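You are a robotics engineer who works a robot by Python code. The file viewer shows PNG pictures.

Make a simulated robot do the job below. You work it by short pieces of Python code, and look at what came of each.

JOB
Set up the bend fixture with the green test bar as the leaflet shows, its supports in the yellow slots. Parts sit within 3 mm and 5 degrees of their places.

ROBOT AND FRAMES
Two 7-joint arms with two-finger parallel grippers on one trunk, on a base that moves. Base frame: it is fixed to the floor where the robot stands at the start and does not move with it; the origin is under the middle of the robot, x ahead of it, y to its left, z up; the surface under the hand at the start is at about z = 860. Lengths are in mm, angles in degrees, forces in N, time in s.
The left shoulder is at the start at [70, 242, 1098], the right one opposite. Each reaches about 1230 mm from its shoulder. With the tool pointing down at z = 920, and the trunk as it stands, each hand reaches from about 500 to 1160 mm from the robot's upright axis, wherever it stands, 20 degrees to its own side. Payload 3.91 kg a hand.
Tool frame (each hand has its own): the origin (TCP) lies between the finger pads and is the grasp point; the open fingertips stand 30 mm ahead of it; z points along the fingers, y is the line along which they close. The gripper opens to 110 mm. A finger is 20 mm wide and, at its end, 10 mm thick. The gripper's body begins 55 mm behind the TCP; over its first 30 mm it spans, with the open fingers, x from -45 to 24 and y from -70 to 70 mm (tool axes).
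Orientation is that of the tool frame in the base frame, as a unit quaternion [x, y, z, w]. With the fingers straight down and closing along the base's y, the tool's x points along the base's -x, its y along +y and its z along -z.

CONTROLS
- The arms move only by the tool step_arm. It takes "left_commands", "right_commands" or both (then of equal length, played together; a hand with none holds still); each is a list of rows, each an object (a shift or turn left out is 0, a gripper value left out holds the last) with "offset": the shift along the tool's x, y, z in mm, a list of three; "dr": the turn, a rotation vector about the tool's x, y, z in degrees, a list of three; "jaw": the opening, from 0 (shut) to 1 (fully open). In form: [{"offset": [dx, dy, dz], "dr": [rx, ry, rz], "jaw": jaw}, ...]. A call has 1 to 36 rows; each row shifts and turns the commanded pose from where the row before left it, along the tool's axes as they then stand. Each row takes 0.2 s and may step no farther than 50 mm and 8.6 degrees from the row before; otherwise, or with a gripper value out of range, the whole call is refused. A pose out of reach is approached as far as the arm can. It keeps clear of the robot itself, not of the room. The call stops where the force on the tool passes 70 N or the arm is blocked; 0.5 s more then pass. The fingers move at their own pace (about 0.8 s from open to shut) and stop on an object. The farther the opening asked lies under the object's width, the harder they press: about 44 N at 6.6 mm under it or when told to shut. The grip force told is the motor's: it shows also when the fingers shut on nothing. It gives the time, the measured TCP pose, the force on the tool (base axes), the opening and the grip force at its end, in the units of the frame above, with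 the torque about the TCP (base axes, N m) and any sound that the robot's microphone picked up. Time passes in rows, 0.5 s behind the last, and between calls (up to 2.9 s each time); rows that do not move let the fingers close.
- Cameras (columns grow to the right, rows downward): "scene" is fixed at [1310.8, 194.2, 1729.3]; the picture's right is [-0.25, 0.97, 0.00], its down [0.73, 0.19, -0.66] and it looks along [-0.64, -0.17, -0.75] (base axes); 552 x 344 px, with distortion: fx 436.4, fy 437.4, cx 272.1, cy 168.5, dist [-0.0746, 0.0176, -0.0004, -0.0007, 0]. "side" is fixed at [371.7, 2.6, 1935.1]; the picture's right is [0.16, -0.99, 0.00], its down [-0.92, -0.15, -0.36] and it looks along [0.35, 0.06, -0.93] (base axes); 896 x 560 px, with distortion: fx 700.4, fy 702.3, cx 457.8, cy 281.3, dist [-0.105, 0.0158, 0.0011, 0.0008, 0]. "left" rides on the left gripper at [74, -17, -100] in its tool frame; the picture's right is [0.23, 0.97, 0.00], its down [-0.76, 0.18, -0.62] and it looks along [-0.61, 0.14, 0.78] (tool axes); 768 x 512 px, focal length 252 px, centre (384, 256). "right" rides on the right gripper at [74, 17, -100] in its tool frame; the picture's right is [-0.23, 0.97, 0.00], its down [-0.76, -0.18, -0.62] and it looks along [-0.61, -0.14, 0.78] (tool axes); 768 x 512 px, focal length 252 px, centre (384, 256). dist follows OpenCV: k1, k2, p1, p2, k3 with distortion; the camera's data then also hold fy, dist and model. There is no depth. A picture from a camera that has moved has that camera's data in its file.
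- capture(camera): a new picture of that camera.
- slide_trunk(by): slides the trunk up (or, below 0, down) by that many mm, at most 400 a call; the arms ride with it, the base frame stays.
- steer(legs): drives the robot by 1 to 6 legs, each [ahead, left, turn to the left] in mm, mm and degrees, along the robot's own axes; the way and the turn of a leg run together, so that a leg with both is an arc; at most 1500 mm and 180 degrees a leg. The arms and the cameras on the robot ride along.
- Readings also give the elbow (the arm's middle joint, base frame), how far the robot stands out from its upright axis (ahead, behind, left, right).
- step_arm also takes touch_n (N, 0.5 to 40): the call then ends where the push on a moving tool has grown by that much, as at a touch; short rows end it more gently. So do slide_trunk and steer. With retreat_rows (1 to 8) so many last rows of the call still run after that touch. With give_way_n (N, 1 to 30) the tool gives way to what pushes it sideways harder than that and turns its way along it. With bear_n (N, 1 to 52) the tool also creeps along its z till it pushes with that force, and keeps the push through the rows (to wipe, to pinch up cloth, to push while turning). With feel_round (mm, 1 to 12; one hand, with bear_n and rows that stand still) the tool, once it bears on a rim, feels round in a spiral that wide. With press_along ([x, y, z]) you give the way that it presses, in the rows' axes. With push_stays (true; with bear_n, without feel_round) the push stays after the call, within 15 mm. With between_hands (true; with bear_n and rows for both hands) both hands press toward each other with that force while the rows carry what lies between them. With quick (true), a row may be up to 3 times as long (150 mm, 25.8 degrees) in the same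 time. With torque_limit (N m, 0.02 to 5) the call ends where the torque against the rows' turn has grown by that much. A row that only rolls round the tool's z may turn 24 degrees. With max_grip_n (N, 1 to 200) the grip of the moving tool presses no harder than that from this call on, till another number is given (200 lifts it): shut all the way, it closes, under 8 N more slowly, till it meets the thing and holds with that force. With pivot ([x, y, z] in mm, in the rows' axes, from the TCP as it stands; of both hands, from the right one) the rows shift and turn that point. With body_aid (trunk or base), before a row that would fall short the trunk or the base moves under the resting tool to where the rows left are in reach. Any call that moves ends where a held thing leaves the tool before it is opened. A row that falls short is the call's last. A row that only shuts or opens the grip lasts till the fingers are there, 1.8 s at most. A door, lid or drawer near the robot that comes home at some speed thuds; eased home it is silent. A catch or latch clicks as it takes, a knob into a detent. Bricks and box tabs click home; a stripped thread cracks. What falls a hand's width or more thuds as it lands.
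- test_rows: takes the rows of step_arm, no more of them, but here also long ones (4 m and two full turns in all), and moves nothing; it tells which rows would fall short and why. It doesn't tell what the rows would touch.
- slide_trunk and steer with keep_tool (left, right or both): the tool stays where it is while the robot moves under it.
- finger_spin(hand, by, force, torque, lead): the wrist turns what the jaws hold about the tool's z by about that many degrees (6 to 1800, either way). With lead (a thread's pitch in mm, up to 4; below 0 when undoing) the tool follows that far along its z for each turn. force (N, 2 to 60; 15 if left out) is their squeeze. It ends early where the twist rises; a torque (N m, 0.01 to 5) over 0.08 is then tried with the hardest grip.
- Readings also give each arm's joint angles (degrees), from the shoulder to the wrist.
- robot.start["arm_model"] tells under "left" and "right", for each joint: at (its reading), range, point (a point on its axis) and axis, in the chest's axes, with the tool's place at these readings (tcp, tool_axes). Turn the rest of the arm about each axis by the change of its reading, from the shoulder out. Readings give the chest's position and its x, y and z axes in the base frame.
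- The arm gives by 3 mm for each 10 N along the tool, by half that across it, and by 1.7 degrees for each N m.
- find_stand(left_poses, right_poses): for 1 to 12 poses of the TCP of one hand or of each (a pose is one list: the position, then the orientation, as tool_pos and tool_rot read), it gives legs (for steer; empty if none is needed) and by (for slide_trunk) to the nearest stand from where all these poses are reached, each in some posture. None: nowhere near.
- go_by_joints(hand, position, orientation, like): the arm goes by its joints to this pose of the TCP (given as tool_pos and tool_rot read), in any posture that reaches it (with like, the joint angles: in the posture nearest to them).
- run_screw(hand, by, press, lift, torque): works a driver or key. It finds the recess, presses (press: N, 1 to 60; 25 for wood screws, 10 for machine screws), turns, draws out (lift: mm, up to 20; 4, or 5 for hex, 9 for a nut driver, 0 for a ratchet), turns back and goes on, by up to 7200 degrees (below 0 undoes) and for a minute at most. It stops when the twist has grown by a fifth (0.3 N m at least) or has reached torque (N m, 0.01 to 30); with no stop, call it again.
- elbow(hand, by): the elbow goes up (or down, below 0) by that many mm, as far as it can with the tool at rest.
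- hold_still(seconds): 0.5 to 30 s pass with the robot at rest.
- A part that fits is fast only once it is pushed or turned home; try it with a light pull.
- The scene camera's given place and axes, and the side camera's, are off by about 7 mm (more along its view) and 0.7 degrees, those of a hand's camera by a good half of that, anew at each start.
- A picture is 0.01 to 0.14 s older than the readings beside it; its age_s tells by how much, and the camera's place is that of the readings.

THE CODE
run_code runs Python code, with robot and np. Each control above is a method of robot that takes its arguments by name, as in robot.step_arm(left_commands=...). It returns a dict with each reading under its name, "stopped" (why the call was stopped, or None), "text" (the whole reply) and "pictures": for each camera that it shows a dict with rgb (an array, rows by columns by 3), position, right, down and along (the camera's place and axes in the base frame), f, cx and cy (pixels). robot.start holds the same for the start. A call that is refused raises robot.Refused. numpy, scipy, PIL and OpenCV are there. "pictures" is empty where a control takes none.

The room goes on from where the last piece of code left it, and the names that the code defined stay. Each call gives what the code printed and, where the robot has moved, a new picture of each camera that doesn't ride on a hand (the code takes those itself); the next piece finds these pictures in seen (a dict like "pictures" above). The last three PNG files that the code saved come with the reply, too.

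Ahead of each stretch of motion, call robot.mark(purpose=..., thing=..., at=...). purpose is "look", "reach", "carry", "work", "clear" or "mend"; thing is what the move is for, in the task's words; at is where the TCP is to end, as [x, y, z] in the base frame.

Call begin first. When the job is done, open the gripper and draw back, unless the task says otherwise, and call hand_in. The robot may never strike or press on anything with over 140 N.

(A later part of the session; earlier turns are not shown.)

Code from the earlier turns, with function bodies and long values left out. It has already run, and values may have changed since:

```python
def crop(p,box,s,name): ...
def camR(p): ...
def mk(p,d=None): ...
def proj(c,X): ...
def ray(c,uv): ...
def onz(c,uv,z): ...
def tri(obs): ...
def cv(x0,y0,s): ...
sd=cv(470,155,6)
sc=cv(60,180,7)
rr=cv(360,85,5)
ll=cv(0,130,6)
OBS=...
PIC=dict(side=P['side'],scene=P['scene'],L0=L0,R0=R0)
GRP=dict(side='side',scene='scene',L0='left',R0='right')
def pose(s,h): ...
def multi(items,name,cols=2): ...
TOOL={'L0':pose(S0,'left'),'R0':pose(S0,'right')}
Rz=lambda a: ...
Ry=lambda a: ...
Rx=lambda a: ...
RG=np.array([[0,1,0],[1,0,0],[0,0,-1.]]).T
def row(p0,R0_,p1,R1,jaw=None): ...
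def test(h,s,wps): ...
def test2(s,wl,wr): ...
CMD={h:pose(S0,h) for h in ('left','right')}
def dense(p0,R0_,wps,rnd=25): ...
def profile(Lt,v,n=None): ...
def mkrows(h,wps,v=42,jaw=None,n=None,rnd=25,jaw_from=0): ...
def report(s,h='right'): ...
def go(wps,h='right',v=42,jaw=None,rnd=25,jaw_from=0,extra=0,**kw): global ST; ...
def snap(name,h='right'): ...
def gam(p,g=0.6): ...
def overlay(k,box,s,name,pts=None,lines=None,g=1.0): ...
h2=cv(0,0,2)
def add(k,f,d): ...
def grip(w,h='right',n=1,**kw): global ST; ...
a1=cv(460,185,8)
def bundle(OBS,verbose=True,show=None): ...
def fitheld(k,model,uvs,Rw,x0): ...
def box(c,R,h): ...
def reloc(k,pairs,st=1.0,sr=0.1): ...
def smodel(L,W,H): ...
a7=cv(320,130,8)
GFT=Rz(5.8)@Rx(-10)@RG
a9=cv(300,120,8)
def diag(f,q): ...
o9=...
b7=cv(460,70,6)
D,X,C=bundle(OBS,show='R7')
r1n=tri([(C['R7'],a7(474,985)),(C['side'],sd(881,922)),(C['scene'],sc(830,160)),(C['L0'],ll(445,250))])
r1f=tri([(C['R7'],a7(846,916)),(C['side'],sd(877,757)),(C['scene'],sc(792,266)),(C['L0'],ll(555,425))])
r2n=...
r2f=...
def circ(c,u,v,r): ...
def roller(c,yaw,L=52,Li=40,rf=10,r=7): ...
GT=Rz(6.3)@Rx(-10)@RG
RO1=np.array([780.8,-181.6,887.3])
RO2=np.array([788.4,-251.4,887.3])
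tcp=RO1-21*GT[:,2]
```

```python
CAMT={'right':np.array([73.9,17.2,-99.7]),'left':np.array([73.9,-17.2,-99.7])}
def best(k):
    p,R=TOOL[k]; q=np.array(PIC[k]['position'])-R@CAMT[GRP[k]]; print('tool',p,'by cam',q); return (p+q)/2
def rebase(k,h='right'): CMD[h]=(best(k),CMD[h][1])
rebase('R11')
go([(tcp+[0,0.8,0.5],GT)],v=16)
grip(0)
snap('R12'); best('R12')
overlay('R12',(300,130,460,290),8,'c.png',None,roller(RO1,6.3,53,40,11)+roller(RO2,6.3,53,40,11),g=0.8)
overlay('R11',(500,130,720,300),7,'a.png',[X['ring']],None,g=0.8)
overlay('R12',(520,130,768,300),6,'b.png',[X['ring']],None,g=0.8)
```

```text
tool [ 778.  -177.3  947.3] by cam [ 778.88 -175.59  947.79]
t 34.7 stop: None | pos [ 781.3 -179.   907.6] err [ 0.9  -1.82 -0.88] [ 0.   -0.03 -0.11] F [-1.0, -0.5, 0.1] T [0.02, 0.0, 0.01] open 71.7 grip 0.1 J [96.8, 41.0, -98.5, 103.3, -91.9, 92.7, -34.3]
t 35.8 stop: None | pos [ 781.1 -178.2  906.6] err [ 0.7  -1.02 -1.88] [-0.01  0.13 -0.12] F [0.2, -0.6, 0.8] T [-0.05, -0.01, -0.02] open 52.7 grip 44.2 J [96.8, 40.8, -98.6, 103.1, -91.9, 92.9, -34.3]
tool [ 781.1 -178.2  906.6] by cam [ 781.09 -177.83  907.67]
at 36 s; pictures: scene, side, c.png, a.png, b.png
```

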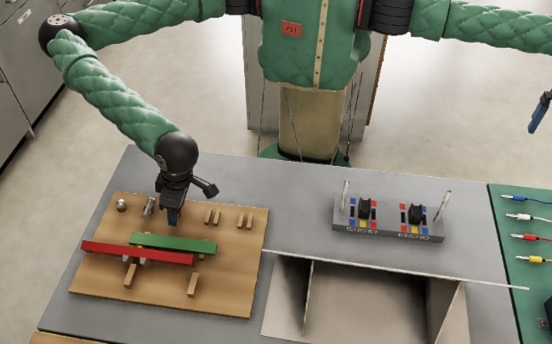

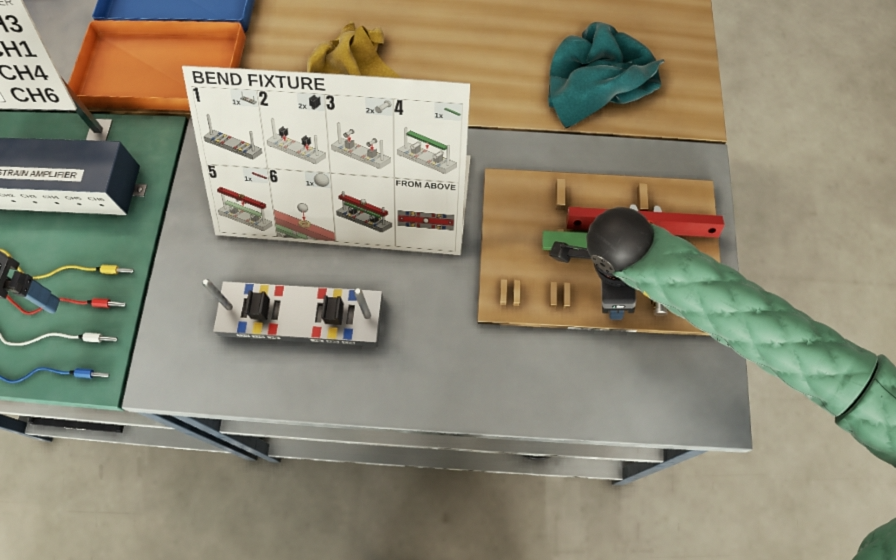

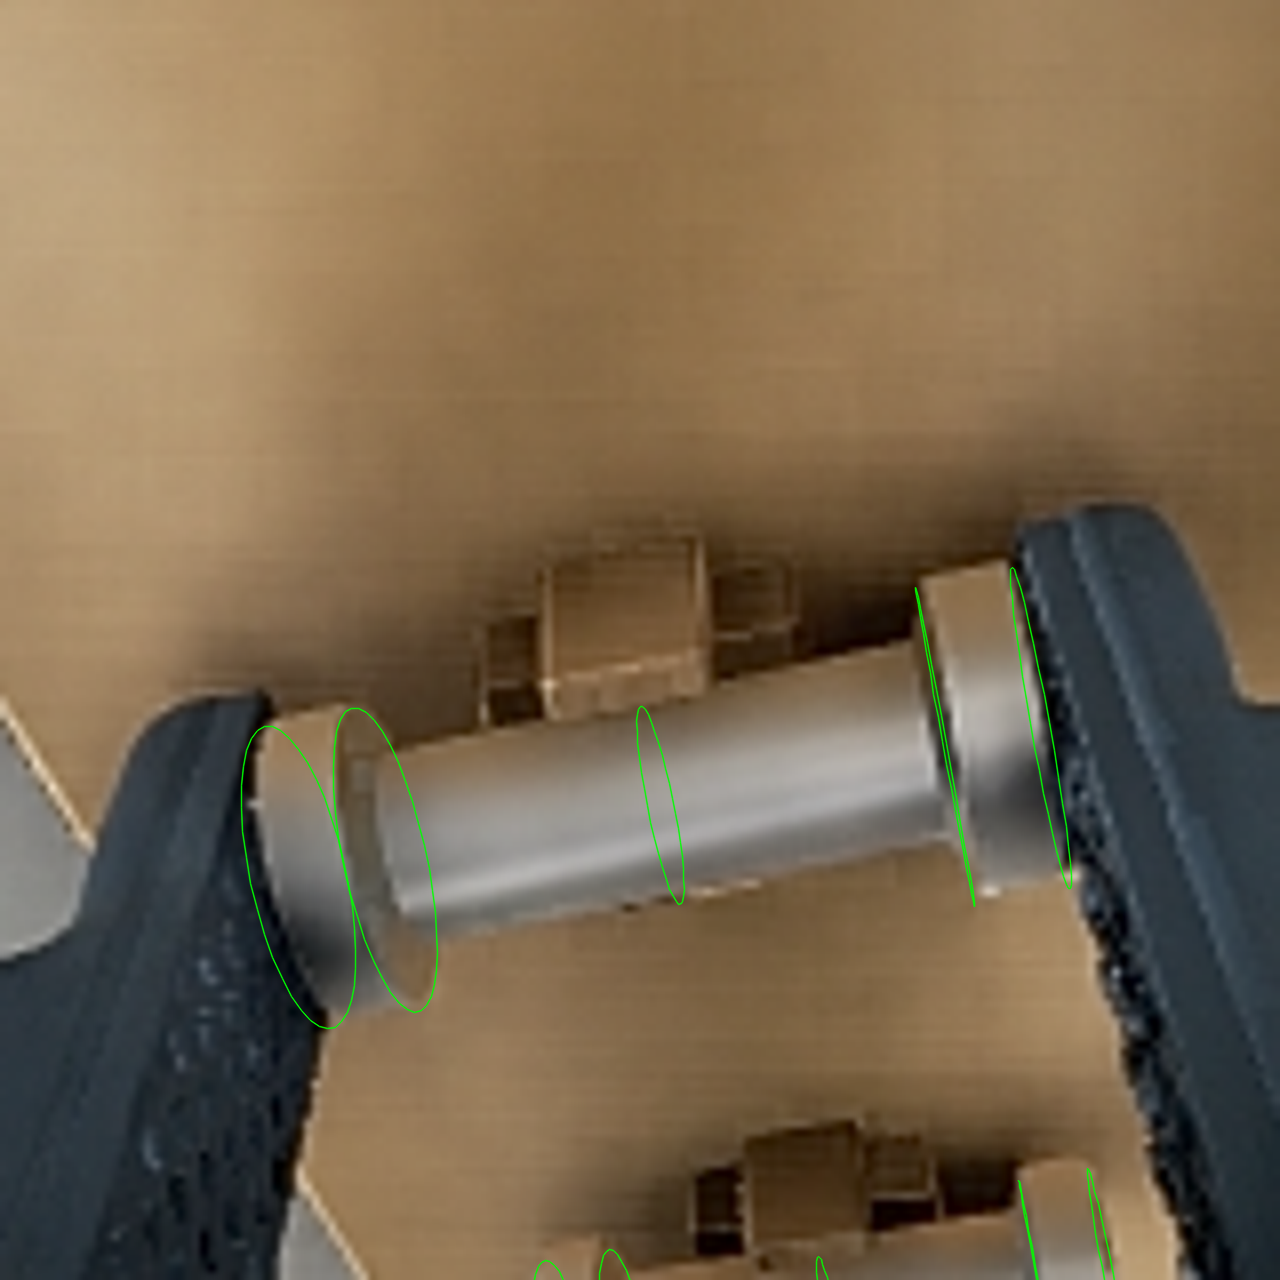

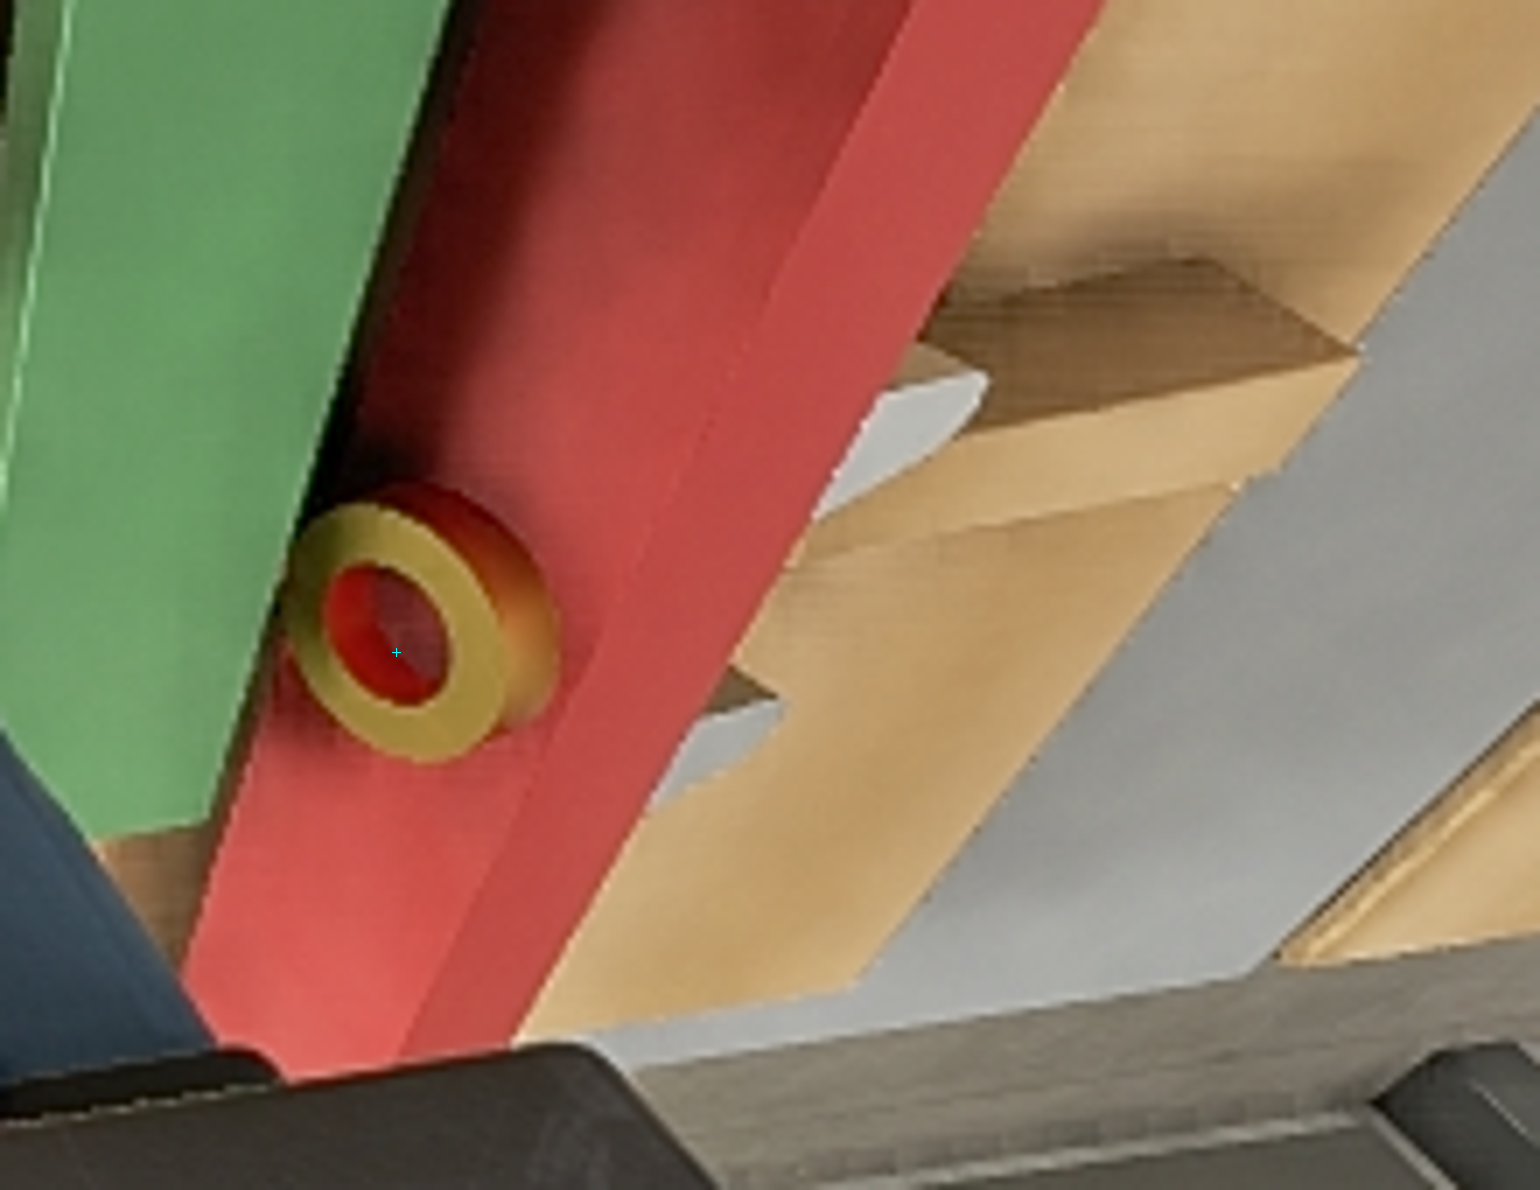

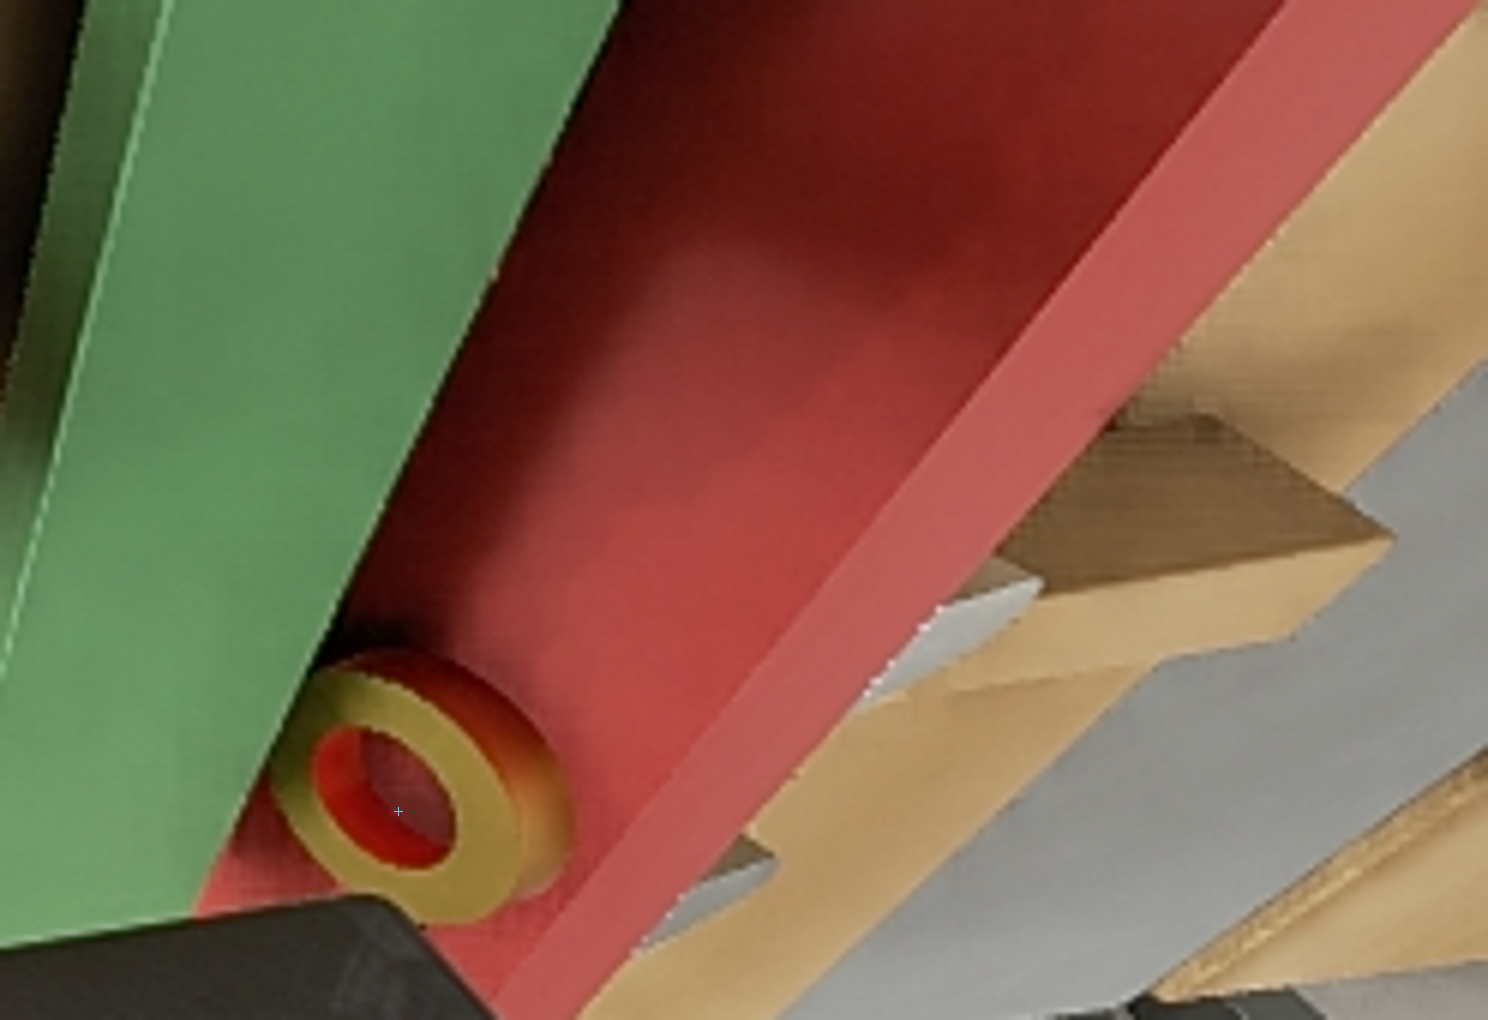

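```python
robot.mark(purpose='carry',thing='first roller',at=[678.6,256.5,943])
p=CMD['right'][0]
go([(p+[0,0,60],GT),([705,110,1062],GFT),([678,256.8,1062],GFT),([678,256.8,960],GFT)],v=44,rnd=30)
snap('R13'); snap('L13','left'); best('R13')
SUP1=np.array([678.7,253.2,922.7]); SUP2=np.array([666.2,372.2,922.7])
overlay('R13',(300,120,460,290),8,'c.png',[X[n] for n in ('y1n','y1f','r1n','r1f','sr1')],roller(best('R13')+[0.2,-3.2,-20],5.8,53,40,11),g=0.6)
overlay('L13',(0,100,140,220),9,'b.png',None,None,g=0.6)
```

```text
t 39.8 stop: None | pos [680.4 255.5 959.1] err [ 2.4 -1.3 -0.9] [ 0.09  0.02 -0.02] F [0.8, -0.5, 0.1] T [-0.01, -0.04, 0.03] open 52.7 grip 43.7 J [100.0, 0.8, -95.1, 88.6, -81.8, 94.8, -8.7]
tool [680.4 255.5 959.1] by cam [678.62 257.47 958.91]
tool [680.4 255.5 959.1] by cam [678.62 257.47 958.91]
at 40 s; pictures: scene, side, c.png, b.png
```

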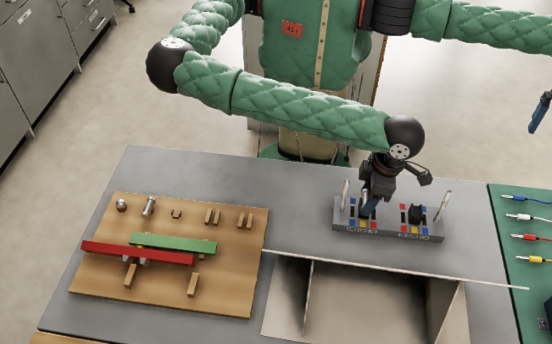

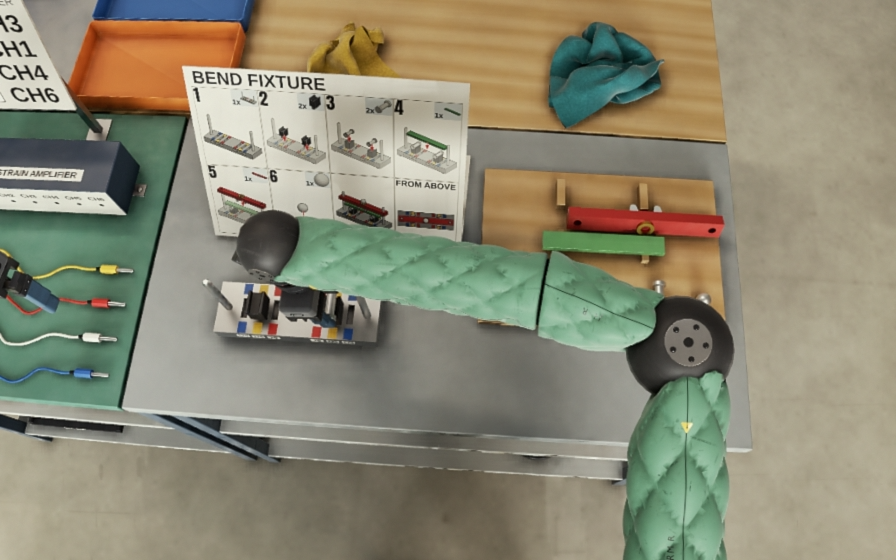

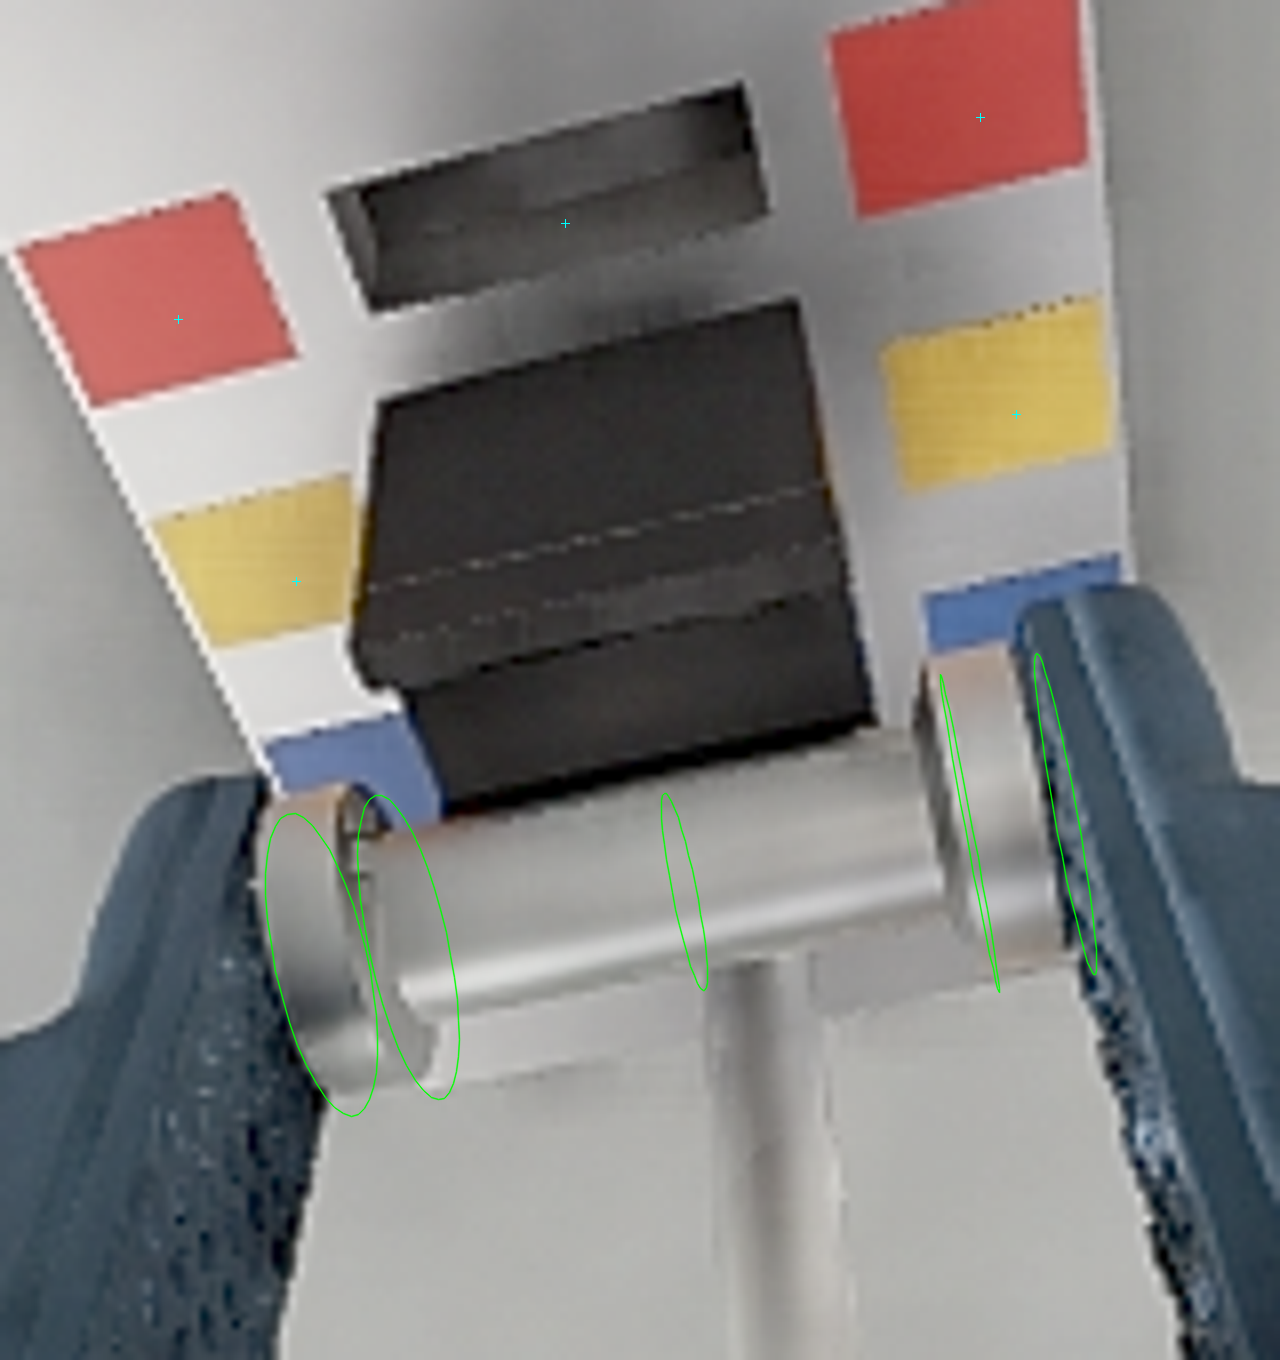

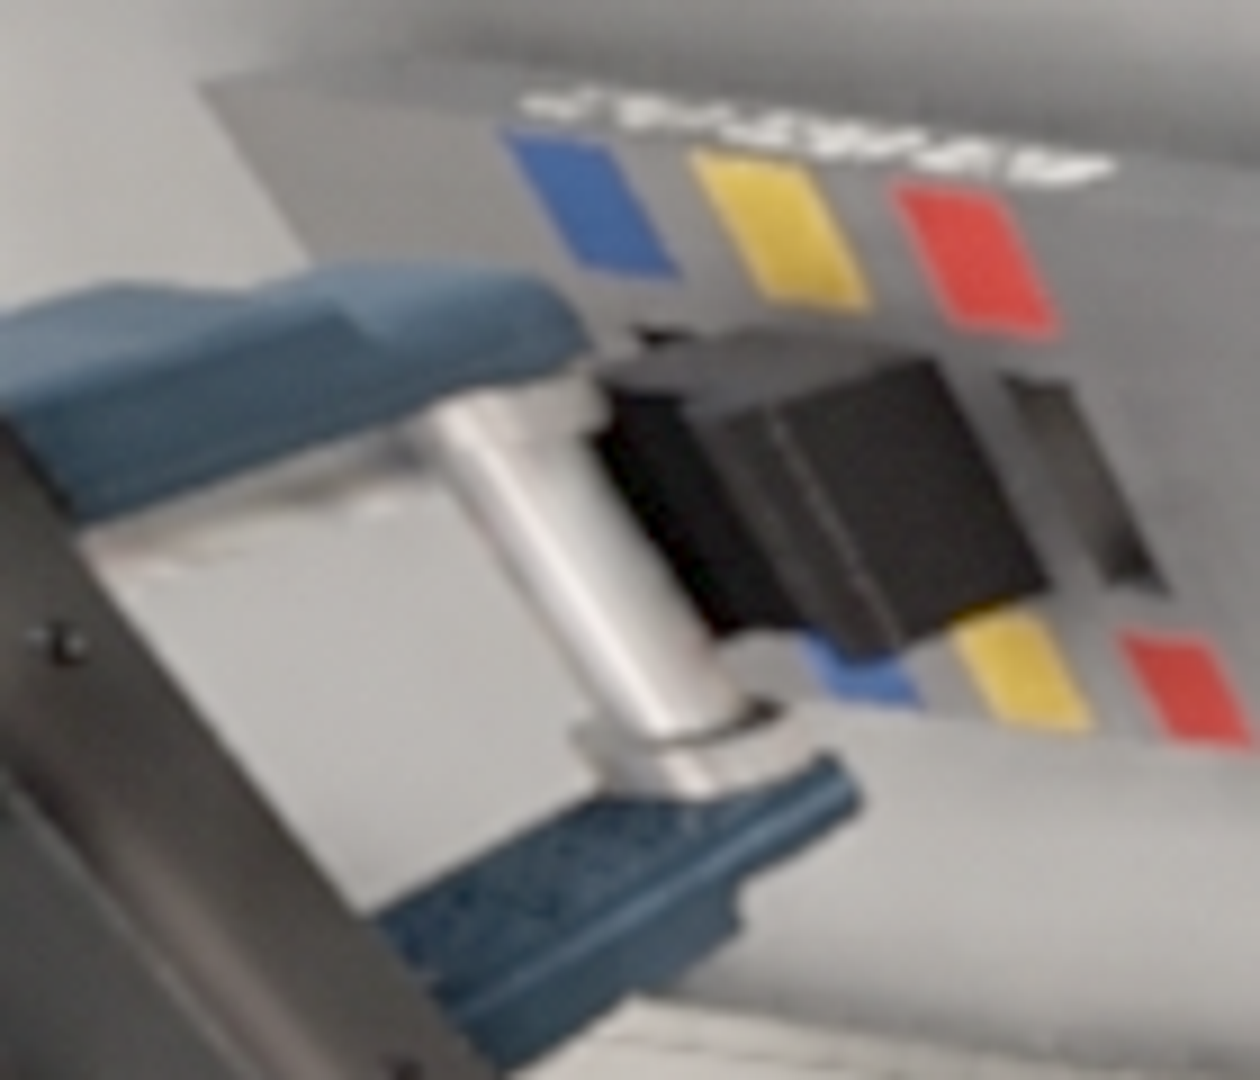

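```python
a12=cv(300,130,8)
dist=np.linalg.norm(RO1-C['R12']['t'])*1.005; uvr=a12(661,799)
reloc('R13',[('r1n',diag(a9,[(15,247),(233,188),(301,356),(93,409)])),('y1f',diag(a9,[(880,345),(1103,293),(1116,447),(905,495)])),('sr1',diag(a9,[(324,192),(746,78),(771,214),(370,316)]))])
print('roller',C['R13']['t']+ray(C['R13'],uvr)*dist)
zb=X['sr1'][2]; e=(onz(C['R13'],a9(376,402),zb)+onz(C['R13'],a9(800,296),zb))/2; print(zb,'support',e-Rz(5.8)@[0,12.83,0])
print([Rz(-5.8)@(onz(C['R13'],a9(*u),zb+34.5)-e) for u in((348,648),(366,690),(845,585))])
```

```text
reloc R13 [ 0.97 -1.22  0.6 ] [-0.04  0.03  0.02] res 0.21525590177589038
roller [679.18 252.29 938.38]
888.957117112384 support [677.97 253.03 888.96]
[array([-17.84,   0.43,  34.5 ]), array([-17.86,  -3.39,  34.5 ]), array([17.46, -3.51, 34.5 ])]
at 40 s; pictures: none, as the robot has not moved
```

```python
p=CMD['right'][0]+[-1.1,0.6,0]
go([(p+[0,0,-3],GFT),(p+[0,0,-21],GFT)],v=3,rnd=1,touch_n=5)
snap('R14'); best('R14'); overlay('R14',(300,120,460,290),8,'c.png',None,None,g=0.6)
```

```text
t 41.9 stop: stopped in row 8 (right hand): the force on the tool changed by as much as was asked; the commanded pose now lies on the row's line, as far along as the tool got | pos [678.3 257.1 945.9] err [ 1.4 -0.3  6.9] [ 0.25  0.03 -0.02] F [0.1, 1.3, -0.6] T [0.04, 0.01, 0.05] open 52.7 grip 43.9 J [99.2, 0.8, -95.7, 88.8, -82.5, 94.1, -8.5]
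tool [678.3 257.1 945.9] by cam [679.61 258.51 945.06]
at 42 s; pictures: scene, side, c.png
```

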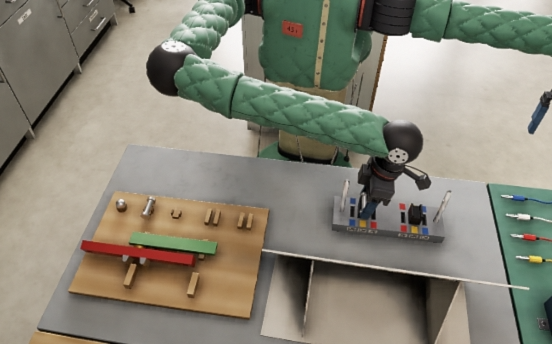

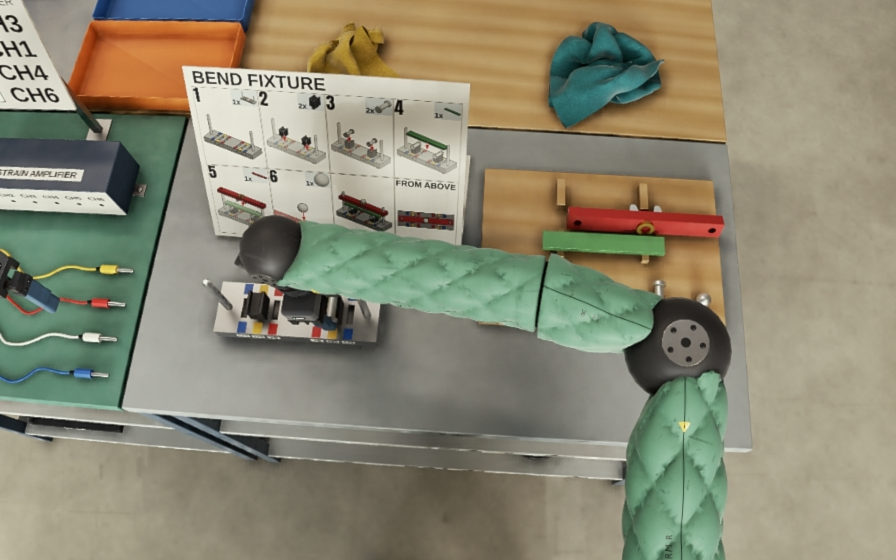

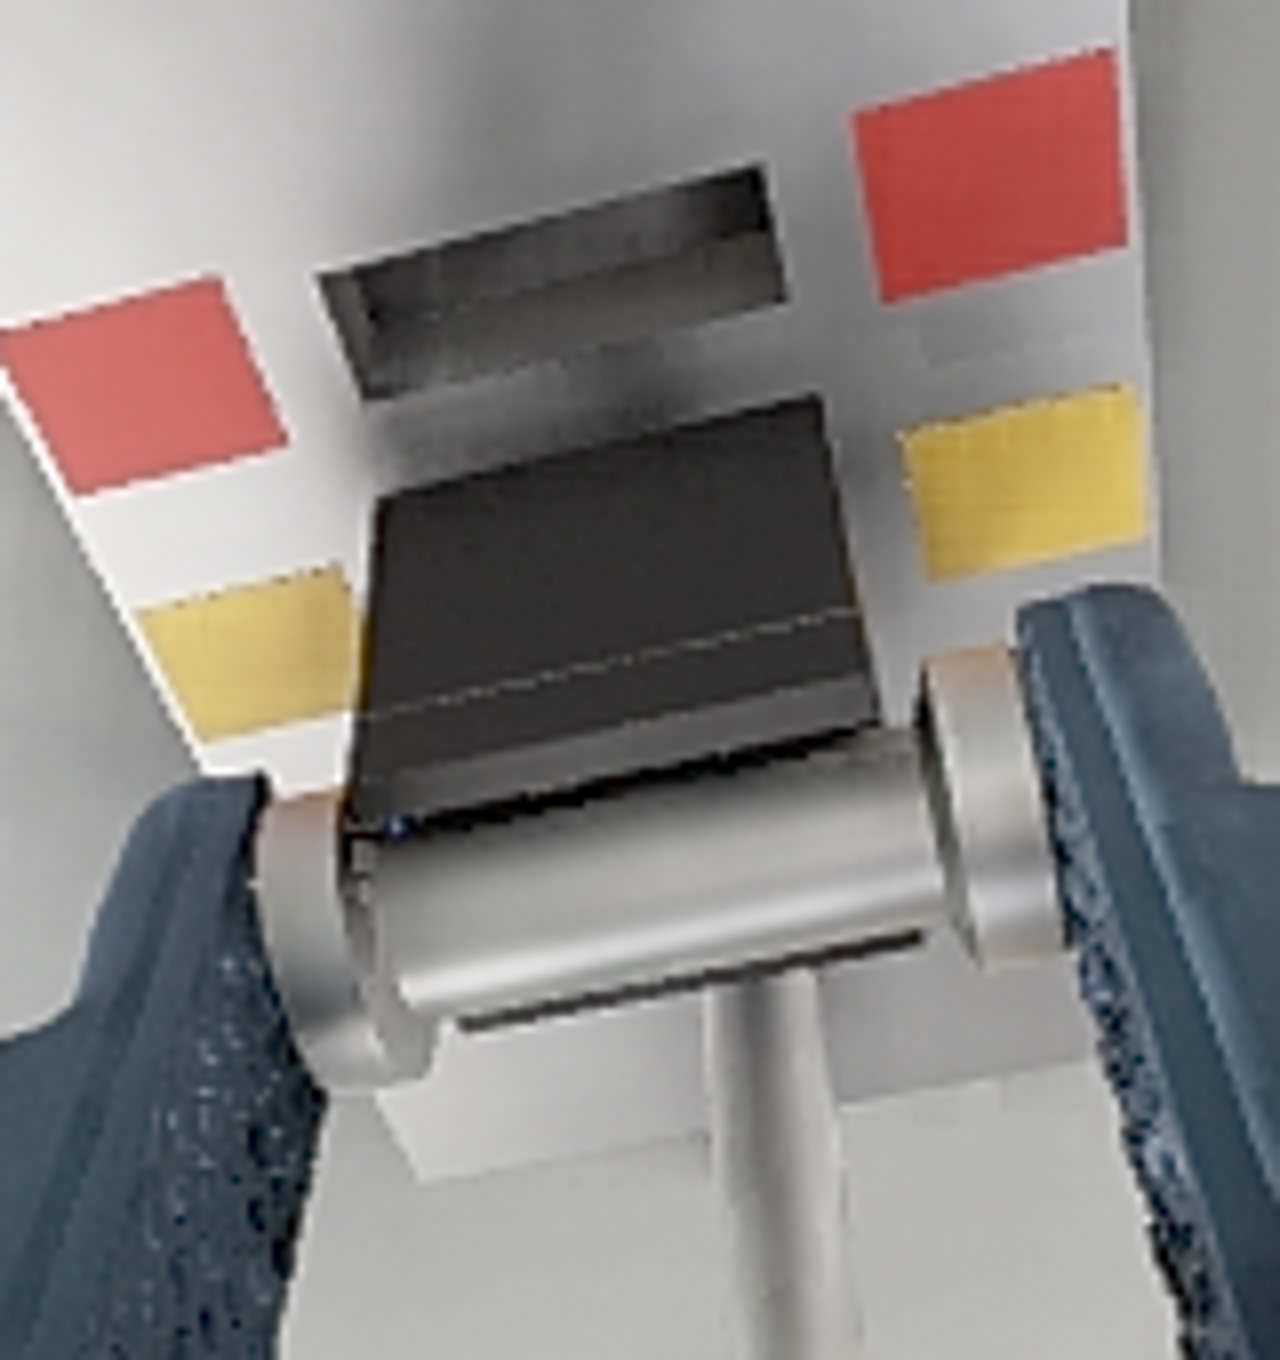

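```python
reloc('R14',[('r1f',diag(a9,[(850,115),(1116,45),(1129,245),(884,306)])),('y1f',diag(a9,[(901,435),(1138,380),(1149,540),(927,585)])),('sr1',diag(a9,[(315,276),(766,160),(790,301),(363,405)]))])
print('roller',C['R14']['t']+ray(C['R14'],uvr)*dist)
def onplane(c,uv,p0,n): d=ray(c,uv); return c['t']+d*((np.array(p0)-c['t'])@n)/(d@n)
print('floor',onplane(C['R14'],a9(600,665),e,Rz(5.8)[:,1]),'top',onplane(C['R14'],a9(600,731),e,Rz(5.8)[:,1]))
CMD['right']=(np.array([678.5,257.1,945.5]),GFT)
robot.mark(purpose='clear',thing='first roller',at=[678.5,257,1060])
grip(72)
G=Rz(6.3)@RG; RO2=np.array([788.6,-251.0,887.1]); tcp=RO2+[0,0,21]
robot.mark(purpose='reach',thing='second roller',at=tcp.tolist())
go([([678.5,257.5,1070],GFT),([700,130,1065],GT),(tcp+[0,0,100],G),(tcp+[0,0,40],G)],v=44,rnd=35)
snap('R15'); best('R15'); crop(gam(PIC['R15'],0.8),(0,0,768,512),2,'r.png')
overlay('R15',(300,130,460,290),8,'c.png',[X['ball']],roller(RO2,6.3,53,40,11),g=0.8)
```

```text
reloc R14 [-0.11 -1.75  1.3 ] [-0.06  0.02 -0.02] res 0.39851676791070645
roller [679.   252.7  925.37]
floor [676.87 265.81 917.71] top [676.74 265.8  924.79]
t 42.5 stop: None | pos [679.5 256.7 944.1] err [ 1.  -0.4 -1.4] [ 0.09  0.02 -0.02] F [-0.4, 0.0, -0.9] T [0.03, -0.02, -0.01] open 71.8 grip 0.0 J [99.2, 0.8, -95.7, 88.9, -82.5, 94.1, -8.5]
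t 46.7 stop: None | pos [ 789.1 -254.2  947.8] err [ 0.5 -3.2 -0.3] [-0.25  0.07  0.19] F [-1.0, 1.3, -0.2] T [0.03, -0.01, 0.0] open 71.8 grip 0.0 J [95.6, 49.5, -92.4, 102.2, -86.5, 90.8, -43.9]
tool [ 789.1 -254.2  947.8] by cam [ 789.14 -254.4   949.44]
at 47 s; pictures: scene, side, r.png, c.png
```

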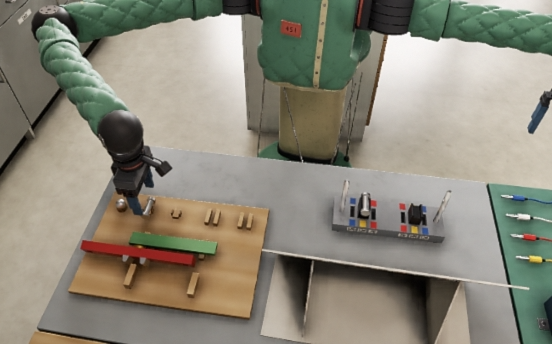

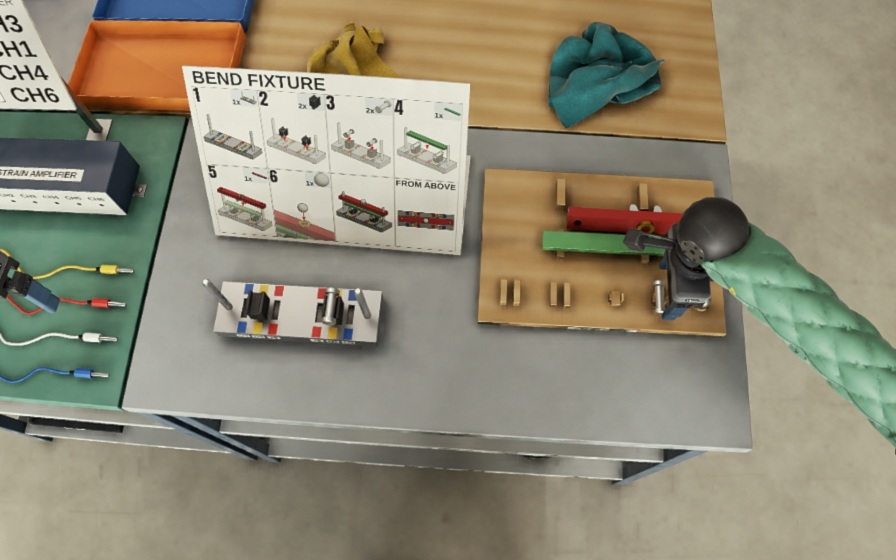

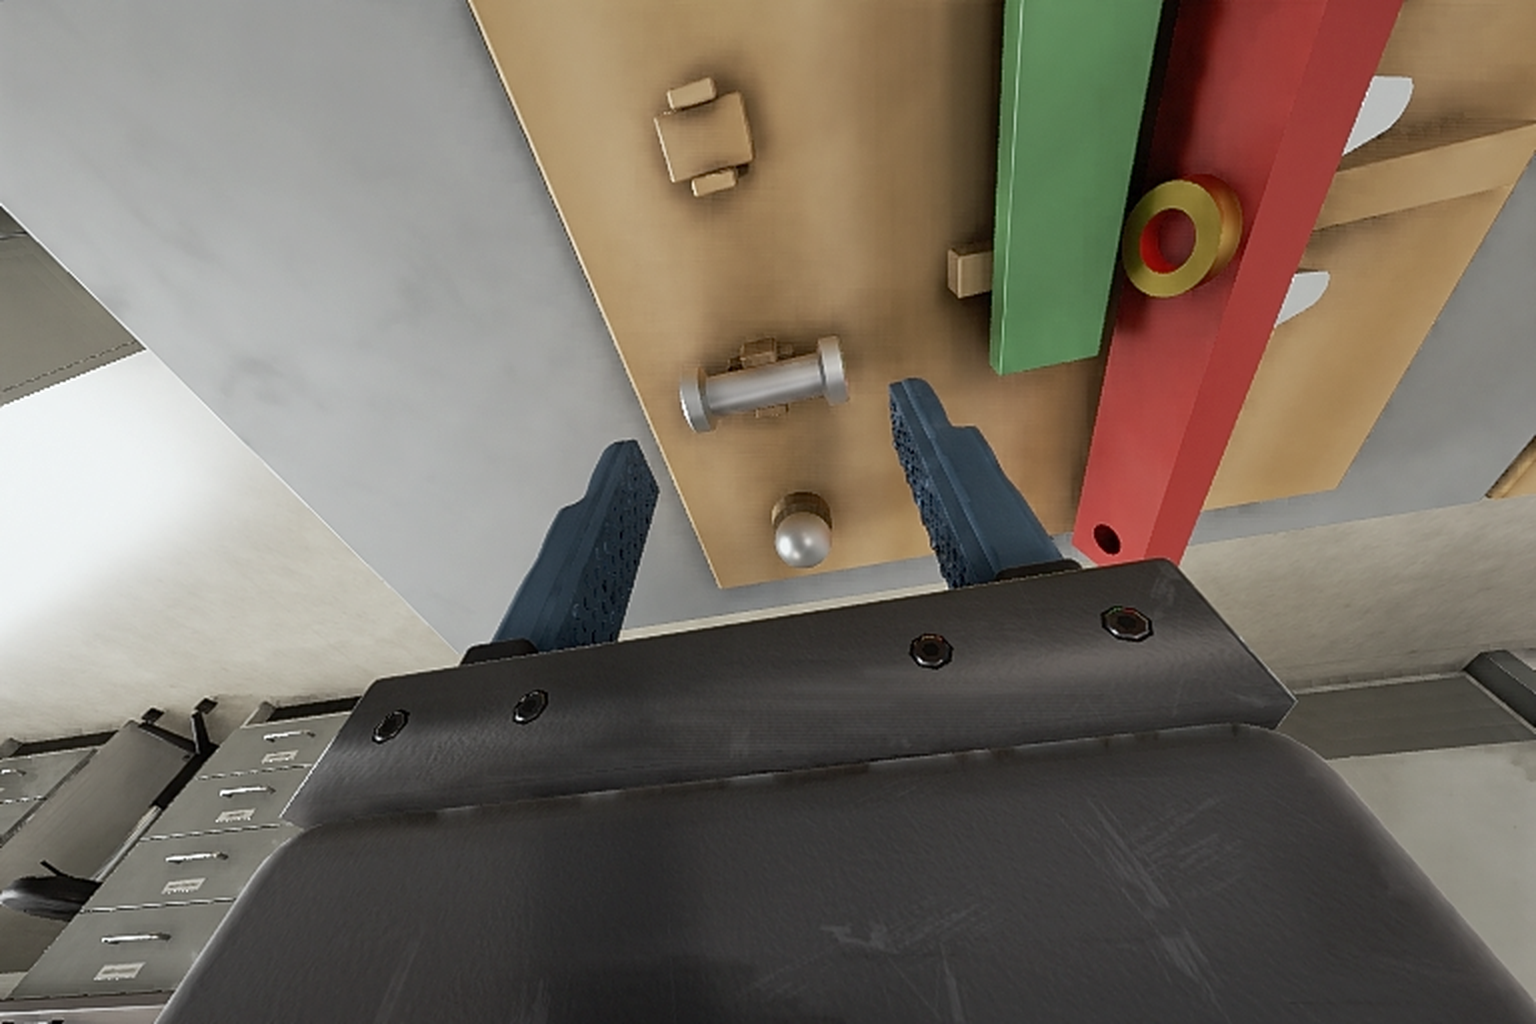

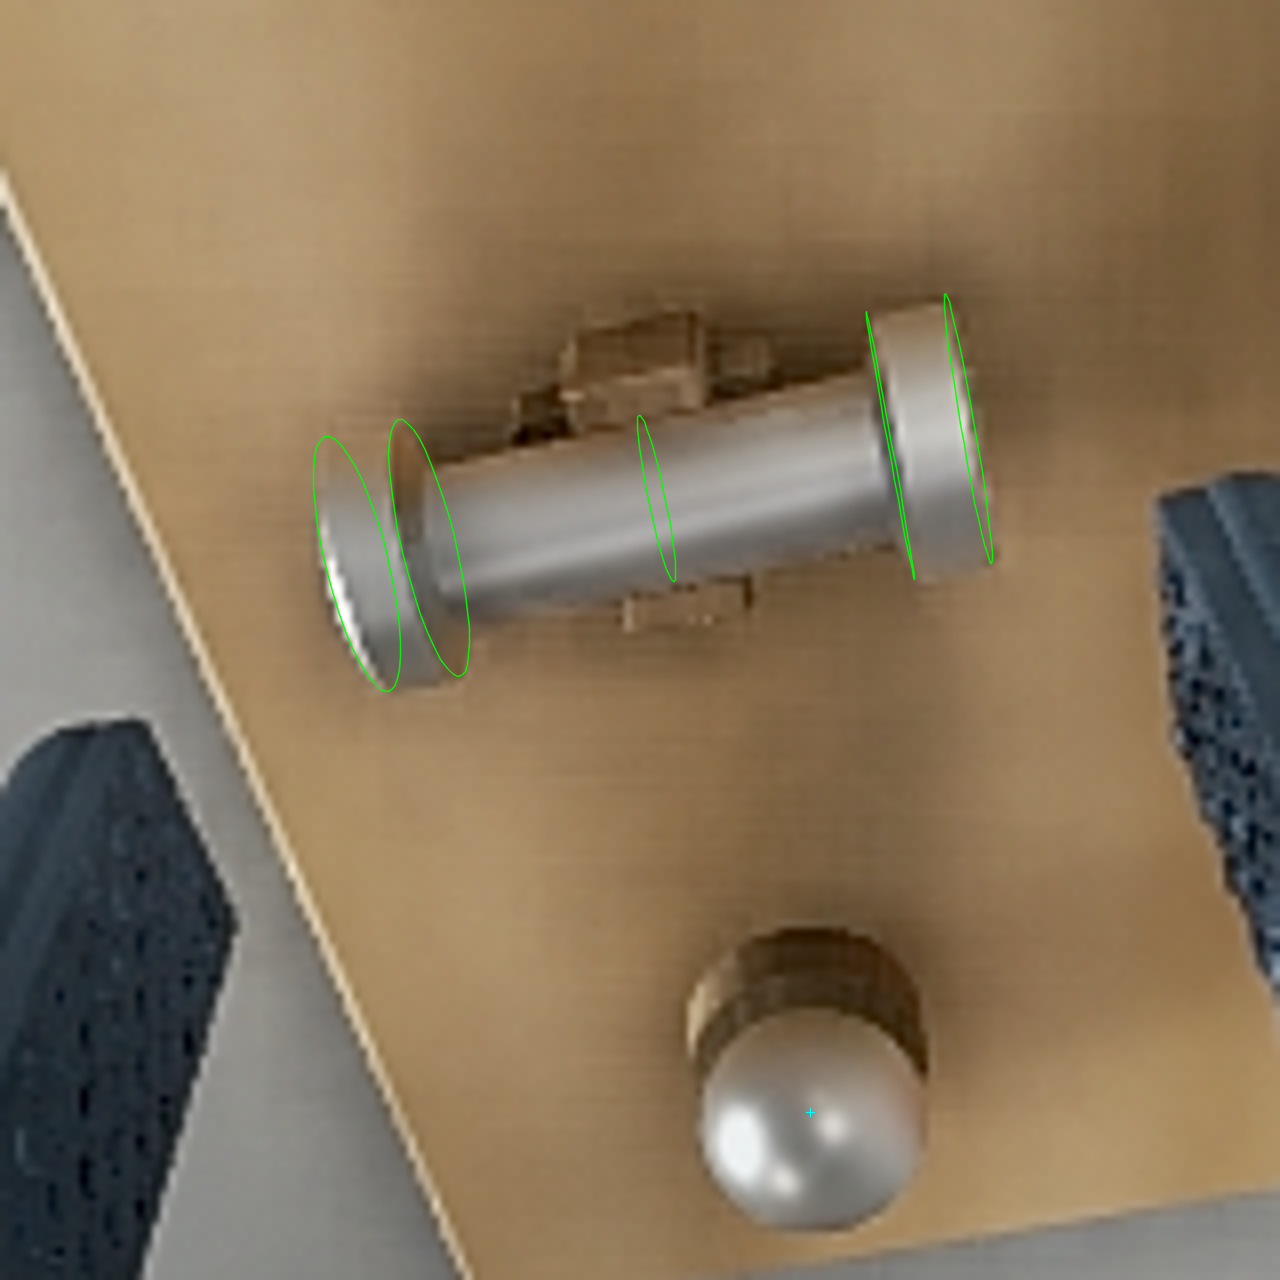

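```python
rebase('R15')
go([(tcp+[0,-0.8,0],G)],v=16)
grip(0)
snap('R16'); best('R16')
overlay('R16',(300,130,460,290),8,'c.png',None,roller(RO2,6.3,53,40,11),g=0.8)
overlay('R15',(470,20,768,300),5,'a.png',[X[n] for n in('ring','gFR','gNR','holeR','rLowR','bFR')],None,g=0.8)
overlay('R16',(470,20,768,300),5,'b.png',[X[n] for n in('ring','gFR','gNR','holeR','rLowR')],None,g=0.8)
```

```text
tool [ 789.1 -254.2  947.8] by cam [ 789.14 -254.4   949.44]
t 48.0 stop: None | pos [ 787.1 -248.2  907.6] err [-1.5  3.6 -0.5] [-0.09  0.08  0.19] F [0.1, 0.3, -0.2] T [-0.01, 0.01, 0.02] open 71.8 grip 0.1 J [93.7, 49.2, -94.1, 102.5, -88.4, 87.9, -43.3]
t 49.3 stop: None | pos [ 786.7 -248.5  907.5] err [-1.9  3.3 -0.6] [-0.07 -0.25  0.02] F [-0.5, -1.5, 0.8] T [-0.01, -0.01, 0.0] open 53.0 grip 43.7 J [93.6, 49.3, -94.1, 102.7, -88.5, 87.7, -43.2]
tool [ 786.7 -248.5  907.5] by cam [ 786.97 -249.66  908.55]
at 49 s; pictures: scene, side, c.png, a.png, b.png
```

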